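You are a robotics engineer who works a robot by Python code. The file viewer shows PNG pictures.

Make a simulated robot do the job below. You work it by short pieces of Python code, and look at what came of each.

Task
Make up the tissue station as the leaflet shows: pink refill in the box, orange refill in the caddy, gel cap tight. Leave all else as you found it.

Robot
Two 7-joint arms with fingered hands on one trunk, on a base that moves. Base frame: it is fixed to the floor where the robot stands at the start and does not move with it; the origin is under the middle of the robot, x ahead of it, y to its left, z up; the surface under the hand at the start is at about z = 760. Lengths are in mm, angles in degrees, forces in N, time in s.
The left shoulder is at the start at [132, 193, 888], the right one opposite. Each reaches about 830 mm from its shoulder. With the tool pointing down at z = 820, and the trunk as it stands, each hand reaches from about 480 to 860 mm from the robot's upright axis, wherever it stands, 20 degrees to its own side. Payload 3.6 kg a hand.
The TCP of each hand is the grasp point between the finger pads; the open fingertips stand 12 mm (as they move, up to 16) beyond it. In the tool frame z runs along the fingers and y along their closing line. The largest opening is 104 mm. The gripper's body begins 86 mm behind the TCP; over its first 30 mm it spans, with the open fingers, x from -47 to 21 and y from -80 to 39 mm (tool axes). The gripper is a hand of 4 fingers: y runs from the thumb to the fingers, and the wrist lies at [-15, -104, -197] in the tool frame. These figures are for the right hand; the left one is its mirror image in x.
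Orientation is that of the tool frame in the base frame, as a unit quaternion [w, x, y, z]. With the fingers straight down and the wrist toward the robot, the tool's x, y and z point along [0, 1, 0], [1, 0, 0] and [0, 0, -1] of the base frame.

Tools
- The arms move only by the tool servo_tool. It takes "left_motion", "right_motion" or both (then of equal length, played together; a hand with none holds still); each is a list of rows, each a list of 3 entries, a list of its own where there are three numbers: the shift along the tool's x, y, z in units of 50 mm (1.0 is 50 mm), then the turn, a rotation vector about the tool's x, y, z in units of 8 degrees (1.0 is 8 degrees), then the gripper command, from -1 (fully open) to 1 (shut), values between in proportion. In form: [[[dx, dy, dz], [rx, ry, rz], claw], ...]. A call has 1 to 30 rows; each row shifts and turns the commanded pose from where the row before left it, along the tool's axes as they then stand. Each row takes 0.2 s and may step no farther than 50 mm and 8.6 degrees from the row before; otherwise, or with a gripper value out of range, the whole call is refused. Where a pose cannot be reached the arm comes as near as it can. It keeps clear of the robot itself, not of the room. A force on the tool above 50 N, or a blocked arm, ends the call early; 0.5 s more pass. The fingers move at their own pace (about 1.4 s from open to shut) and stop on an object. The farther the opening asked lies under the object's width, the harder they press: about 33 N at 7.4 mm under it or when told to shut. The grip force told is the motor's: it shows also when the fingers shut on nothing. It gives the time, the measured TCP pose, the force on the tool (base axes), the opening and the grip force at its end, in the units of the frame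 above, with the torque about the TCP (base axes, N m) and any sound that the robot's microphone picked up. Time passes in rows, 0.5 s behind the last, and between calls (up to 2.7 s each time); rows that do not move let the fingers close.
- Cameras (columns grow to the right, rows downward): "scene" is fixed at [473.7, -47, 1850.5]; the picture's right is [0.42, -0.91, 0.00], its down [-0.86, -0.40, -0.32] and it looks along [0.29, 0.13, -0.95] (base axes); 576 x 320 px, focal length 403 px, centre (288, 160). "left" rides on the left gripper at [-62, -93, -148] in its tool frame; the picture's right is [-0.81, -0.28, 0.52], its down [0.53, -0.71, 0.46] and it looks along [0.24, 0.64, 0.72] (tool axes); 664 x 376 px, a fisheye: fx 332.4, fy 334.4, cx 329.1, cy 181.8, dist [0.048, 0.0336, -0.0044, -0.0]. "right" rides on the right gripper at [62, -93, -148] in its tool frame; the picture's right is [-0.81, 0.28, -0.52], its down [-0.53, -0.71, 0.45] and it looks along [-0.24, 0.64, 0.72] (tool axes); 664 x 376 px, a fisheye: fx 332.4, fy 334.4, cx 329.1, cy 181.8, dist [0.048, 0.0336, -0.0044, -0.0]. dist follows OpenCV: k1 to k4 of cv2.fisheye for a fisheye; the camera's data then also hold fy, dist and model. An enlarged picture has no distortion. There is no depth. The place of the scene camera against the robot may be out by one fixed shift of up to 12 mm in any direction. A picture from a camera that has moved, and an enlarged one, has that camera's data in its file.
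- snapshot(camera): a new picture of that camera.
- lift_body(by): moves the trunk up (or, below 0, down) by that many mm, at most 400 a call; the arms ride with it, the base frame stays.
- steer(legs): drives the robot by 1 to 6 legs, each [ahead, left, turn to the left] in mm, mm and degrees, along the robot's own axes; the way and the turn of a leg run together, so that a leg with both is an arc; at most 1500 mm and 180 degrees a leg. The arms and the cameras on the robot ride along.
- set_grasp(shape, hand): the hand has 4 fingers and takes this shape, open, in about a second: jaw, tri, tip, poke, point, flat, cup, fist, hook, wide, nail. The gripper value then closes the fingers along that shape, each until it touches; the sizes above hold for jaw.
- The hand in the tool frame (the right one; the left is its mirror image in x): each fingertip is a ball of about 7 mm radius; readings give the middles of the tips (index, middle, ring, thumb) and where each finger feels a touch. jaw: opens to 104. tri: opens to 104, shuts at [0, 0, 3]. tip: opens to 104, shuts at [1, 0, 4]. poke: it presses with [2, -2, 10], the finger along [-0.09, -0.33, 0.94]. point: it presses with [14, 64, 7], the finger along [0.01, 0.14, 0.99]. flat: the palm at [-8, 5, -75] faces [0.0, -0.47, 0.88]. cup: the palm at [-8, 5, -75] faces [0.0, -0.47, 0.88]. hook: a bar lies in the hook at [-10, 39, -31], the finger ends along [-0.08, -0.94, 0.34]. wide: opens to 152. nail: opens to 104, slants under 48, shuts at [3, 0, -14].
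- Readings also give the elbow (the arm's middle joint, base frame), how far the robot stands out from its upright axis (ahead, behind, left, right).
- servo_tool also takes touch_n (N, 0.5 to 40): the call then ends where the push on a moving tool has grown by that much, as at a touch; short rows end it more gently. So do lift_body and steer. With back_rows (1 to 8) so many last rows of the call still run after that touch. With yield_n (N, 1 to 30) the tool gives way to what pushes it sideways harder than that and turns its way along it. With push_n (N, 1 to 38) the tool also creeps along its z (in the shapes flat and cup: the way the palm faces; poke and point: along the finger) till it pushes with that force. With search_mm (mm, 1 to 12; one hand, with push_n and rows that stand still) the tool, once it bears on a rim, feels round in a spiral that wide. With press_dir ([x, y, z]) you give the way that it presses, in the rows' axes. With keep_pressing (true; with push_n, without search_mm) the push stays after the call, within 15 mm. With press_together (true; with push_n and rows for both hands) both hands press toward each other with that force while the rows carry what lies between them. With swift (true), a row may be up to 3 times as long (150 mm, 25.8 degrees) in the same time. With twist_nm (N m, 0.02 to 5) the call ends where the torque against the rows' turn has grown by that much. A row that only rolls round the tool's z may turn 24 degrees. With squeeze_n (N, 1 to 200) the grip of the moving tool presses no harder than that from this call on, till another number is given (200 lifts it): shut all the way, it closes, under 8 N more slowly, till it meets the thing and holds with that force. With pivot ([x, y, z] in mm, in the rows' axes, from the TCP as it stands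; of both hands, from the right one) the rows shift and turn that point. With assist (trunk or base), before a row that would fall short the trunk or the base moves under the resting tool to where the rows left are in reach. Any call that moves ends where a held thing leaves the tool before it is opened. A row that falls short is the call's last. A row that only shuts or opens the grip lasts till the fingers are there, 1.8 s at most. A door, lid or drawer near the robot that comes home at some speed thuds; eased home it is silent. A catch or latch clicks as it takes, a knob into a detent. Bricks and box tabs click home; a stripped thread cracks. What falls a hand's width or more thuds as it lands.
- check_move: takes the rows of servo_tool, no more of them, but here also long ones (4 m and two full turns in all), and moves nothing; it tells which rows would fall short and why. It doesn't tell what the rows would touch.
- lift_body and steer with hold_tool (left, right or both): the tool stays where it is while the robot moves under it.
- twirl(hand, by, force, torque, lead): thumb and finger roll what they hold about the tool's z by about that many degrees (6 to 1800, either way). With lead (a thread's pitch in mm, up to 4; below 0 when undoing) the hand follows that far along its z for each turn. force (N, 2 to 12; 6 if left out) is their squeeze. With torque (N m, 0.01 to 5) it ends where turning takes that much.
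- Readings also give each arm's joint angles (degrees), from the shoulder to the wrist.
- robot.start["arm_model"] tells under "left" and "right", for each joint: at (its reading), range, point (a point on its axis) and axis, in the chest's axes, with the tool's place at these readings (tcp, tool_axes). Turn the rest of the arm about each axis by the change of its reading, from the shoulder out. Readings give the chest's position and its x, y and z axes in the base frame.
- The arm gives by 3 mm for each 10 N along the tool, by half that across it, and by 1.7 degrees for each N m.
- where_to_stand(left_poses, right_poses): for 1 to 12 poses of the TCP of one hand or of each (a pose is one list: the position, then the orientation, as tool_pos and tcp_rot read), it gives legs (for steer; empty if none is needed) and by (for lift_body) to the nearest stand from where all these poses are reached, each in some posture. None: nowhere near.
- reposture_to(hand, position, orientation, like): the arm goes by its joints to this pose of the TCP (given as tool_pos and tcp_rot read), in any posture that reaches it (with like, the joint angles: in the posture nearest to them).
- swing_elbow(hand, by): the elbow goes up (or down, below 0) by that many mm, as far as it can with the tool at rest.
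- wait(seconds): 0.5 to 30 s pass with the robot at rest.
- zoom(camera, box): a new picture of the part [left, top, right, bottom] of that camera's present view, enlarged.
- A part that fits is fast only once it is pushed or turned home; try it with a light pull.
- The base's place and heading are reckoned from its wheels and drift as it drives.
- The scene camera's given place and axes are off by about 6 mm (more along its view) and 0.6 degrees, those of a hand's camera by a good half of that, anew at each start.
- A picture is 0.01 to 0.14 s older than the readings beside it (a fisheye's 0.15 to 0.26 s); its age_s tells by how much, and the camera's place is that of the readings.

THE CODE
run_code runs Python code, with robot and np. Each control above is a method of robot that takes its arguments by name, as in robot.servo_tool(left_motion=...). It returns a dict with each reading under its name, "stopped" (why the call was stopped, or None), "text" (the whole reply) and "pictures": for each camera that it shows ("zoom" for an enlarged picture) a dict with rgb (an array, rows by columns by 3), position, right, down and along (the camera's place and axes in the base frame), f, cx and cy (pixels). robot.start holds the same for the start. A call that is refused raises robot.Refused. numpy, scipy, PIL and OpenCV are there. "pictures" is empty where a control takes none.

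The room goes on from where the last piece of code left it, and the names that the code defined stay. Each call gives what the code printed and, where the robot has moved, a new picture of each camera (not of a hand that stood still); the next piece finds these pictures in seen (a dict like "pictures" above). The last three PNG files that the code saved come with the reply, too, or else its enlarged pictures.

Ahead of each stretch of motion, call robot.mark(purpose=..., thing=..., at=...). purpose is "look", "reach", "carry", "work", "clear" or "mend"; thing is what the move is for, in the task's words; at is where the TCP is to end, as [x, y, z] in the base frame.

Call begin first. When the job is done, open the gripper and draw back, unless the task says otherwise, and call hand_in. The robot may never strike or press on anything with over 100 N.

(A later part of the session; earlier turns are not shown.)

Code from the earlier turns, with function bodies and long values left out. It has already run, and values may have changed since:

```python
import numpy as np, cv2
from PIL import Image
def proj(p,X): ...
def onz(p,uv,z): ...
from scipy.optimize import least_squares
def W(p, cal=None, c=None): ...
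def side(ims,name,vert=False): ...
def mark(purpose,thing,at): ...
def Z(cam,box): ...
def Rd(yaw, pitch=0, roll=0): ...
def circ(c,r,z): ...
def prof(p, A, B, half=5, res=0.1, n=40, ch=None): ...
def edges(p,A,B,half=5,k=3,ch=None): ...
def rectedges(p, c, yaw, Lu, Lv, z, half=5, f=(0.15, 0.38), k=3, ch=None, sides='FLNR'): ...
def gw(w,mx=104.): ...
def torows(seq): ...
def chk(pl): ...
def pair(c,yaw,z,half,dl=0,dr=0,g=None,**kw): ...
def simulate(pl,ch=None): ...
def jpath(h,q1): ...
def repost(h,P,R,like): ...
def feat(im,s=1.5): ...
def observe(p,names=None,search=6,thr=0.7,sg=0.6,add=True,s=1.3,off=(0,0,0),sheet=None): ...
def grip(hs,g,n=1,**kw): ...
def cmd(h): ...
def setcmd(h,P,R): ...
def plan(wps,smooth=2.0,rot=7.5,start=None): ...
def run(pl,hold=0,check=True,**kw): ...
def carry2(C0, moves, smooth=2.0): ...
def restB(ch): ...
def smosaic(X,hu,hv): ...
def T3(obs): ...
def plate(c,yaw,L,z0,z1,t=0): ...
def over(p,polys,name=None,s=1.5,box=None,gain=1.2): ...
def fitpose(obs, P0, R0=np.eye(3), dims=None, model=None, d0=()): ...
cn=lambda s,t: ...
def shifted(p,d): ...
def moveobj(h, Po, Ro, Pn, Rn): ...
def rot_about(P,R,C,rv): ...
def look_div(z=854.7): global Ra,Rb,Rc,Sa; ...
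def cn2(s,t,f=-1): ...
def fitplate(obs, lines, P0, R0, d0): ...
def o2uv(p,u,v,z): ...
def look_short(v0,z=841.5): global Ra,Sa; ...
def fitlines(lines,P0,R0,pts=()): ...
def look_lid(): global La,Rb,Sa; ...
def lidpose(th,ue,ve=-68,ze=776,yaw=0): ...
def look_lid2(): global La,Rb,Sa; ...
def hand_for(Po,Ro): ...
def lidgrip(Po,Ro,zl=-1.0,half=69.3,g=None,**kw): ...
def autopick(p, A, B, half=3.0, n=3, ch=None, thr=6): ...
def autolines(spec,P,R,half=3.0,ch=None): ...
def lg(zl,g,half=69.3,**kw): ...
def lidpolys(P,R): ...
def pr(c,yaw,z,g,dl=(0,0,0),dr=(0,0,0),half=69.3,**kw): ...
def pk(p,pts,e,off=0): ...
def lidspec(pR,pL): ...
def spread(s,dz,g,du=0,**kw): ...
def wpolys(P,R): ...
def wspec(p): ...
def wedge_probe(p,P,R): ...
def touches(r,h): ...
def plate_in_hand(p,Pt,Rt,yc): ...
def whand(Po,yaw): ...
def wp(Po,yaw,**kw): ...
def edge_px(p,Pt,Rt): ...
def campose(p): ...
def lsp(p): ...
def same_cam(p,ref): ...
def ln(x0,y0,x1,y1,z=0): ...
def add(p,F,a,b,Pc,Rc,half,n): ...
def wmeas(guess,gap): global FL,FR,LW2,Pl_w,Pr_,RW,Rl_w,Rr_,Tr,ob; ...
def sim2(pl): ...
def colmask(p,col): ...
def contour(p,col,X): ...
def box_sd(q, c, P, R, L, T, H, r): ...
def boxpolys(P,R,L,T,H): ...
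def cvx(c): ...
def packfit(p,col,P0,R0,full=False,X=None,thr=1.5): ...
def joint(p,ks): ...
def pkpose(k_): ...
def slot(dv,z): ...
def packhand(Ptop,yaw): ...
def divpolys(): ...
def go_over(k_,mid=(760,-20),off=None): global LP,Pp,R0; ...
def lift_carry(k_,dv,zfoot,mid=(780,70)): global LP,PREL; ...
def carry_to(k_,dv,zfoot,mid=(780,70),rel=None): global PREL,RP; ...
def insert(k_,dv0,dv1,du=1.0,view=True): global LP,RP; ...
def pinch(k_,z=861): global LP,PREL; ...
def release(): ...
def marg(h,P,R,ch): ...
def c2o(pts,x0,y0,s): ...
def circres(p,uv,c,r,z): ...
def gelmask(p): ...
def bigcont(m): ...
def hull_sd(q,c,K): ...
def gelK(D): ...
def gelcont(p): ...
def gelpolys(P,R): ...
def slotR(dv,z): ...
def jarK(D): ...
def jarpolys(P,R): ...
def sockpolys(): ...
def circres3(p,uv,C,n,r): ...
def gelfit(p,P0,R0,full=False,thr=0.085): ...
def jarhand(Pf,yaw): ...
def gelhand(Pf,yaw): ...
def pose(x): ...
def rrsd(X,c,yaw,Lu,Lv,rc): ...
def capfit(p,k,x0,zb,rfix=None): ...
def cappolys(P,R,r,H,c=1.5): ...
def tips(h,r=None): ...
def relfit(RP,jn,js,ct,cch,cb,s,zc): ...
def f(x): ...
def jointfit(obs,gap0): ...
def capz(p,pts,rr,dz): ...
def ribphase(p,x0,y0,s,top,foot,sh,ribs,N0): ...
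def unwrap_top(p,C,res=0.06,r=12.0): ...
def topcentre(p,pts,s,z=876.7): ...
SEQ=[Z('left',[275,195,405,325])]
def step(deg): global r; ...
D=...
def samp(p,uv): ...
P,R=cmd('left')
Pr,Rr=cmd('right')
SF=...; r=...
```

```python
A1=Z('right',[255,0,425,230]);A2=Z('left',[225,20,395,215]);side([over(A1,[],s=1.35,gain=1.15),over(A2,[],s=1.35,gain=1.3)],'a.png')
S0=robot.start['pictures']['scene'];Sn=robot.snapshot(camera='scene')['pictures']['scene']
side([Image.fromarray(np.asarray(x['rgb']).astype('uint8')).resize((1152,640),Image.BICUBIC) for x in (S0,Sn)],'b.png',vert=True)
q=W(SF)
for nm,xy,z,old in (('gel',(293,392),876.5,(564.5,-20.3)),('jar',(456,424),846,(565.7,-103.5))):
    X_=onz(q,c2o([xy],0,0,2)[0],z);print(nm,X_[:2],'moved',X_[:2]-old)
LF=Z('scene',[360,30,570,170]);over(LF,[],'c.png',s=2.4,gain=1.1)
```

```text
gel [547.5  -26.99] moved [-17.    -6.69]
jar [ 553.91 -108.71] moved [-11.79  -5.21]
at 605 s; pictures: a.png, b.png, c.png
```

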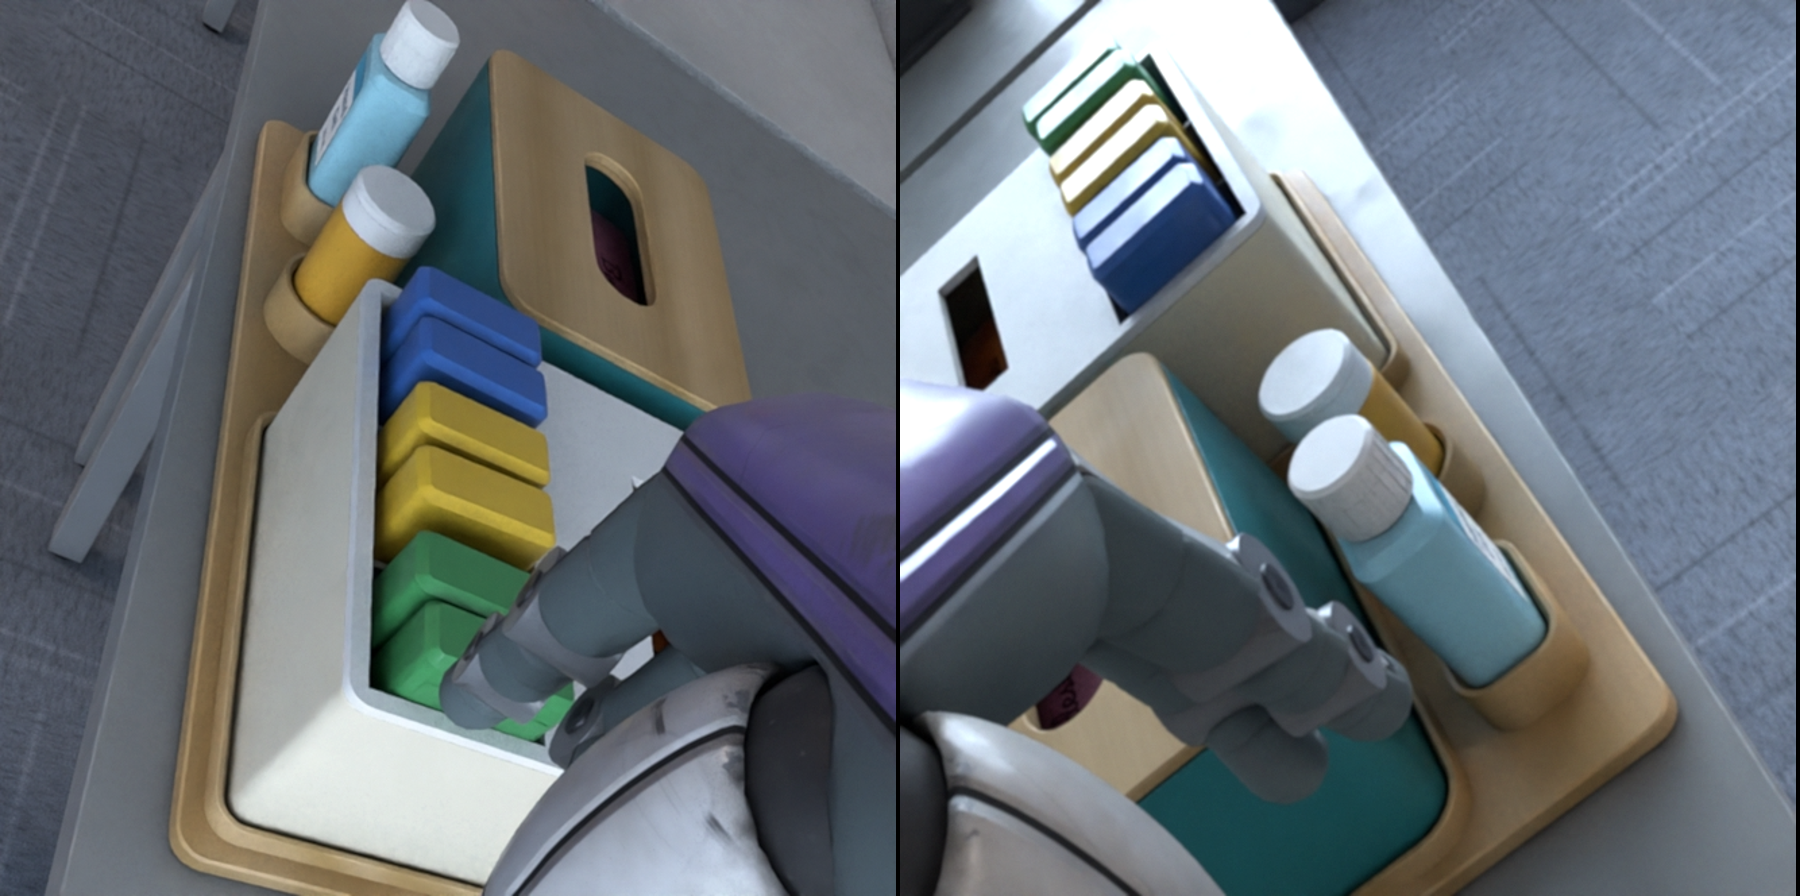

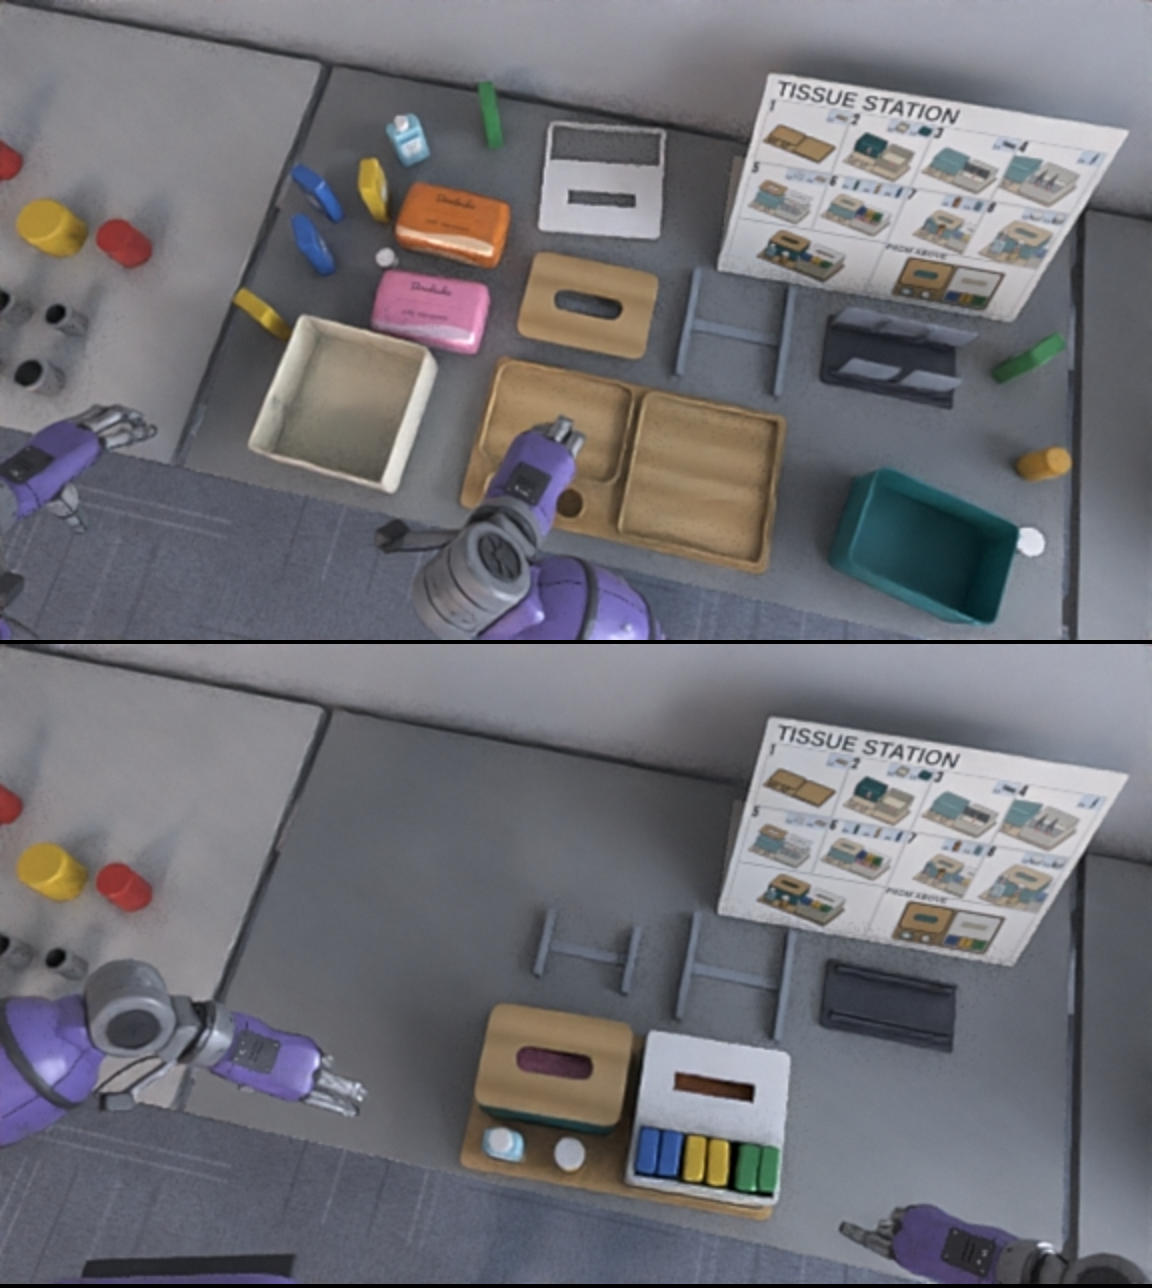

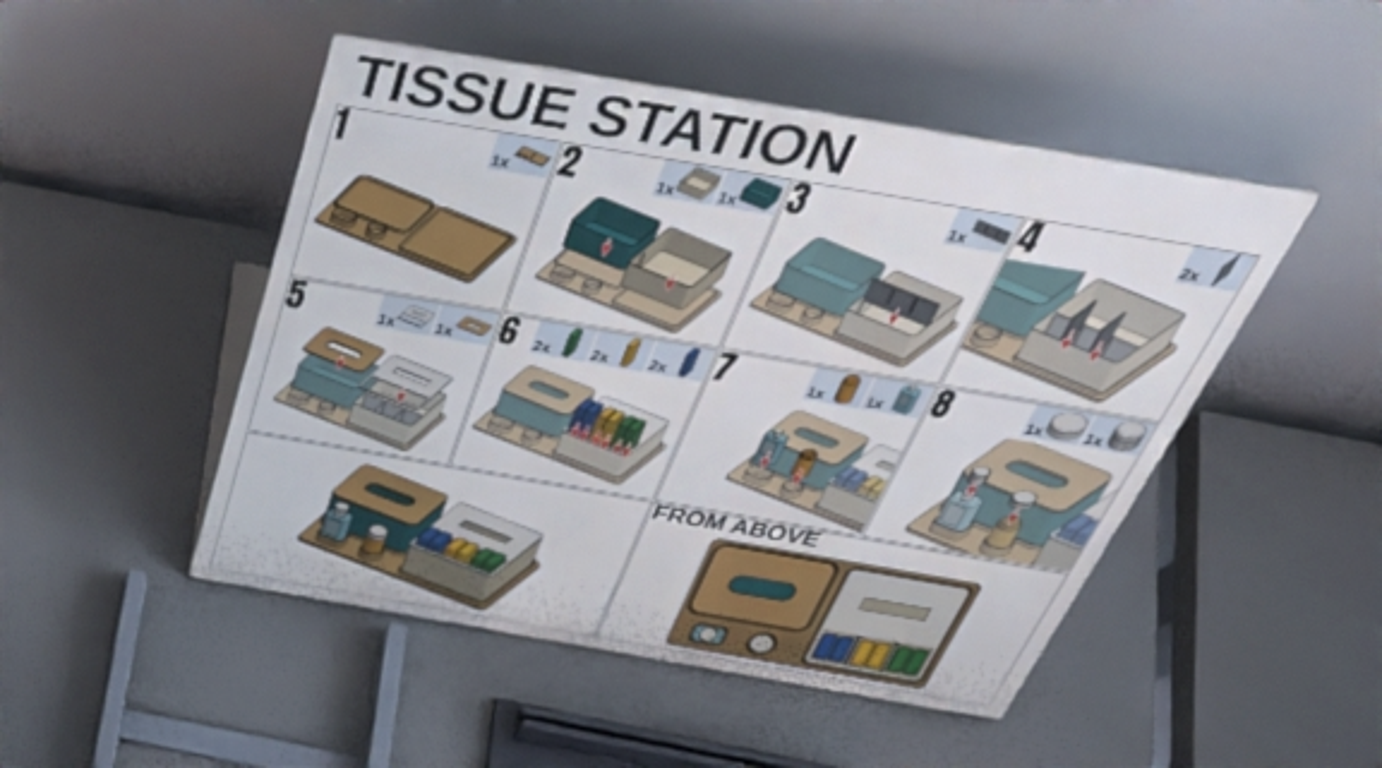

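Request:
hand_in()

```text
Handed in.
```

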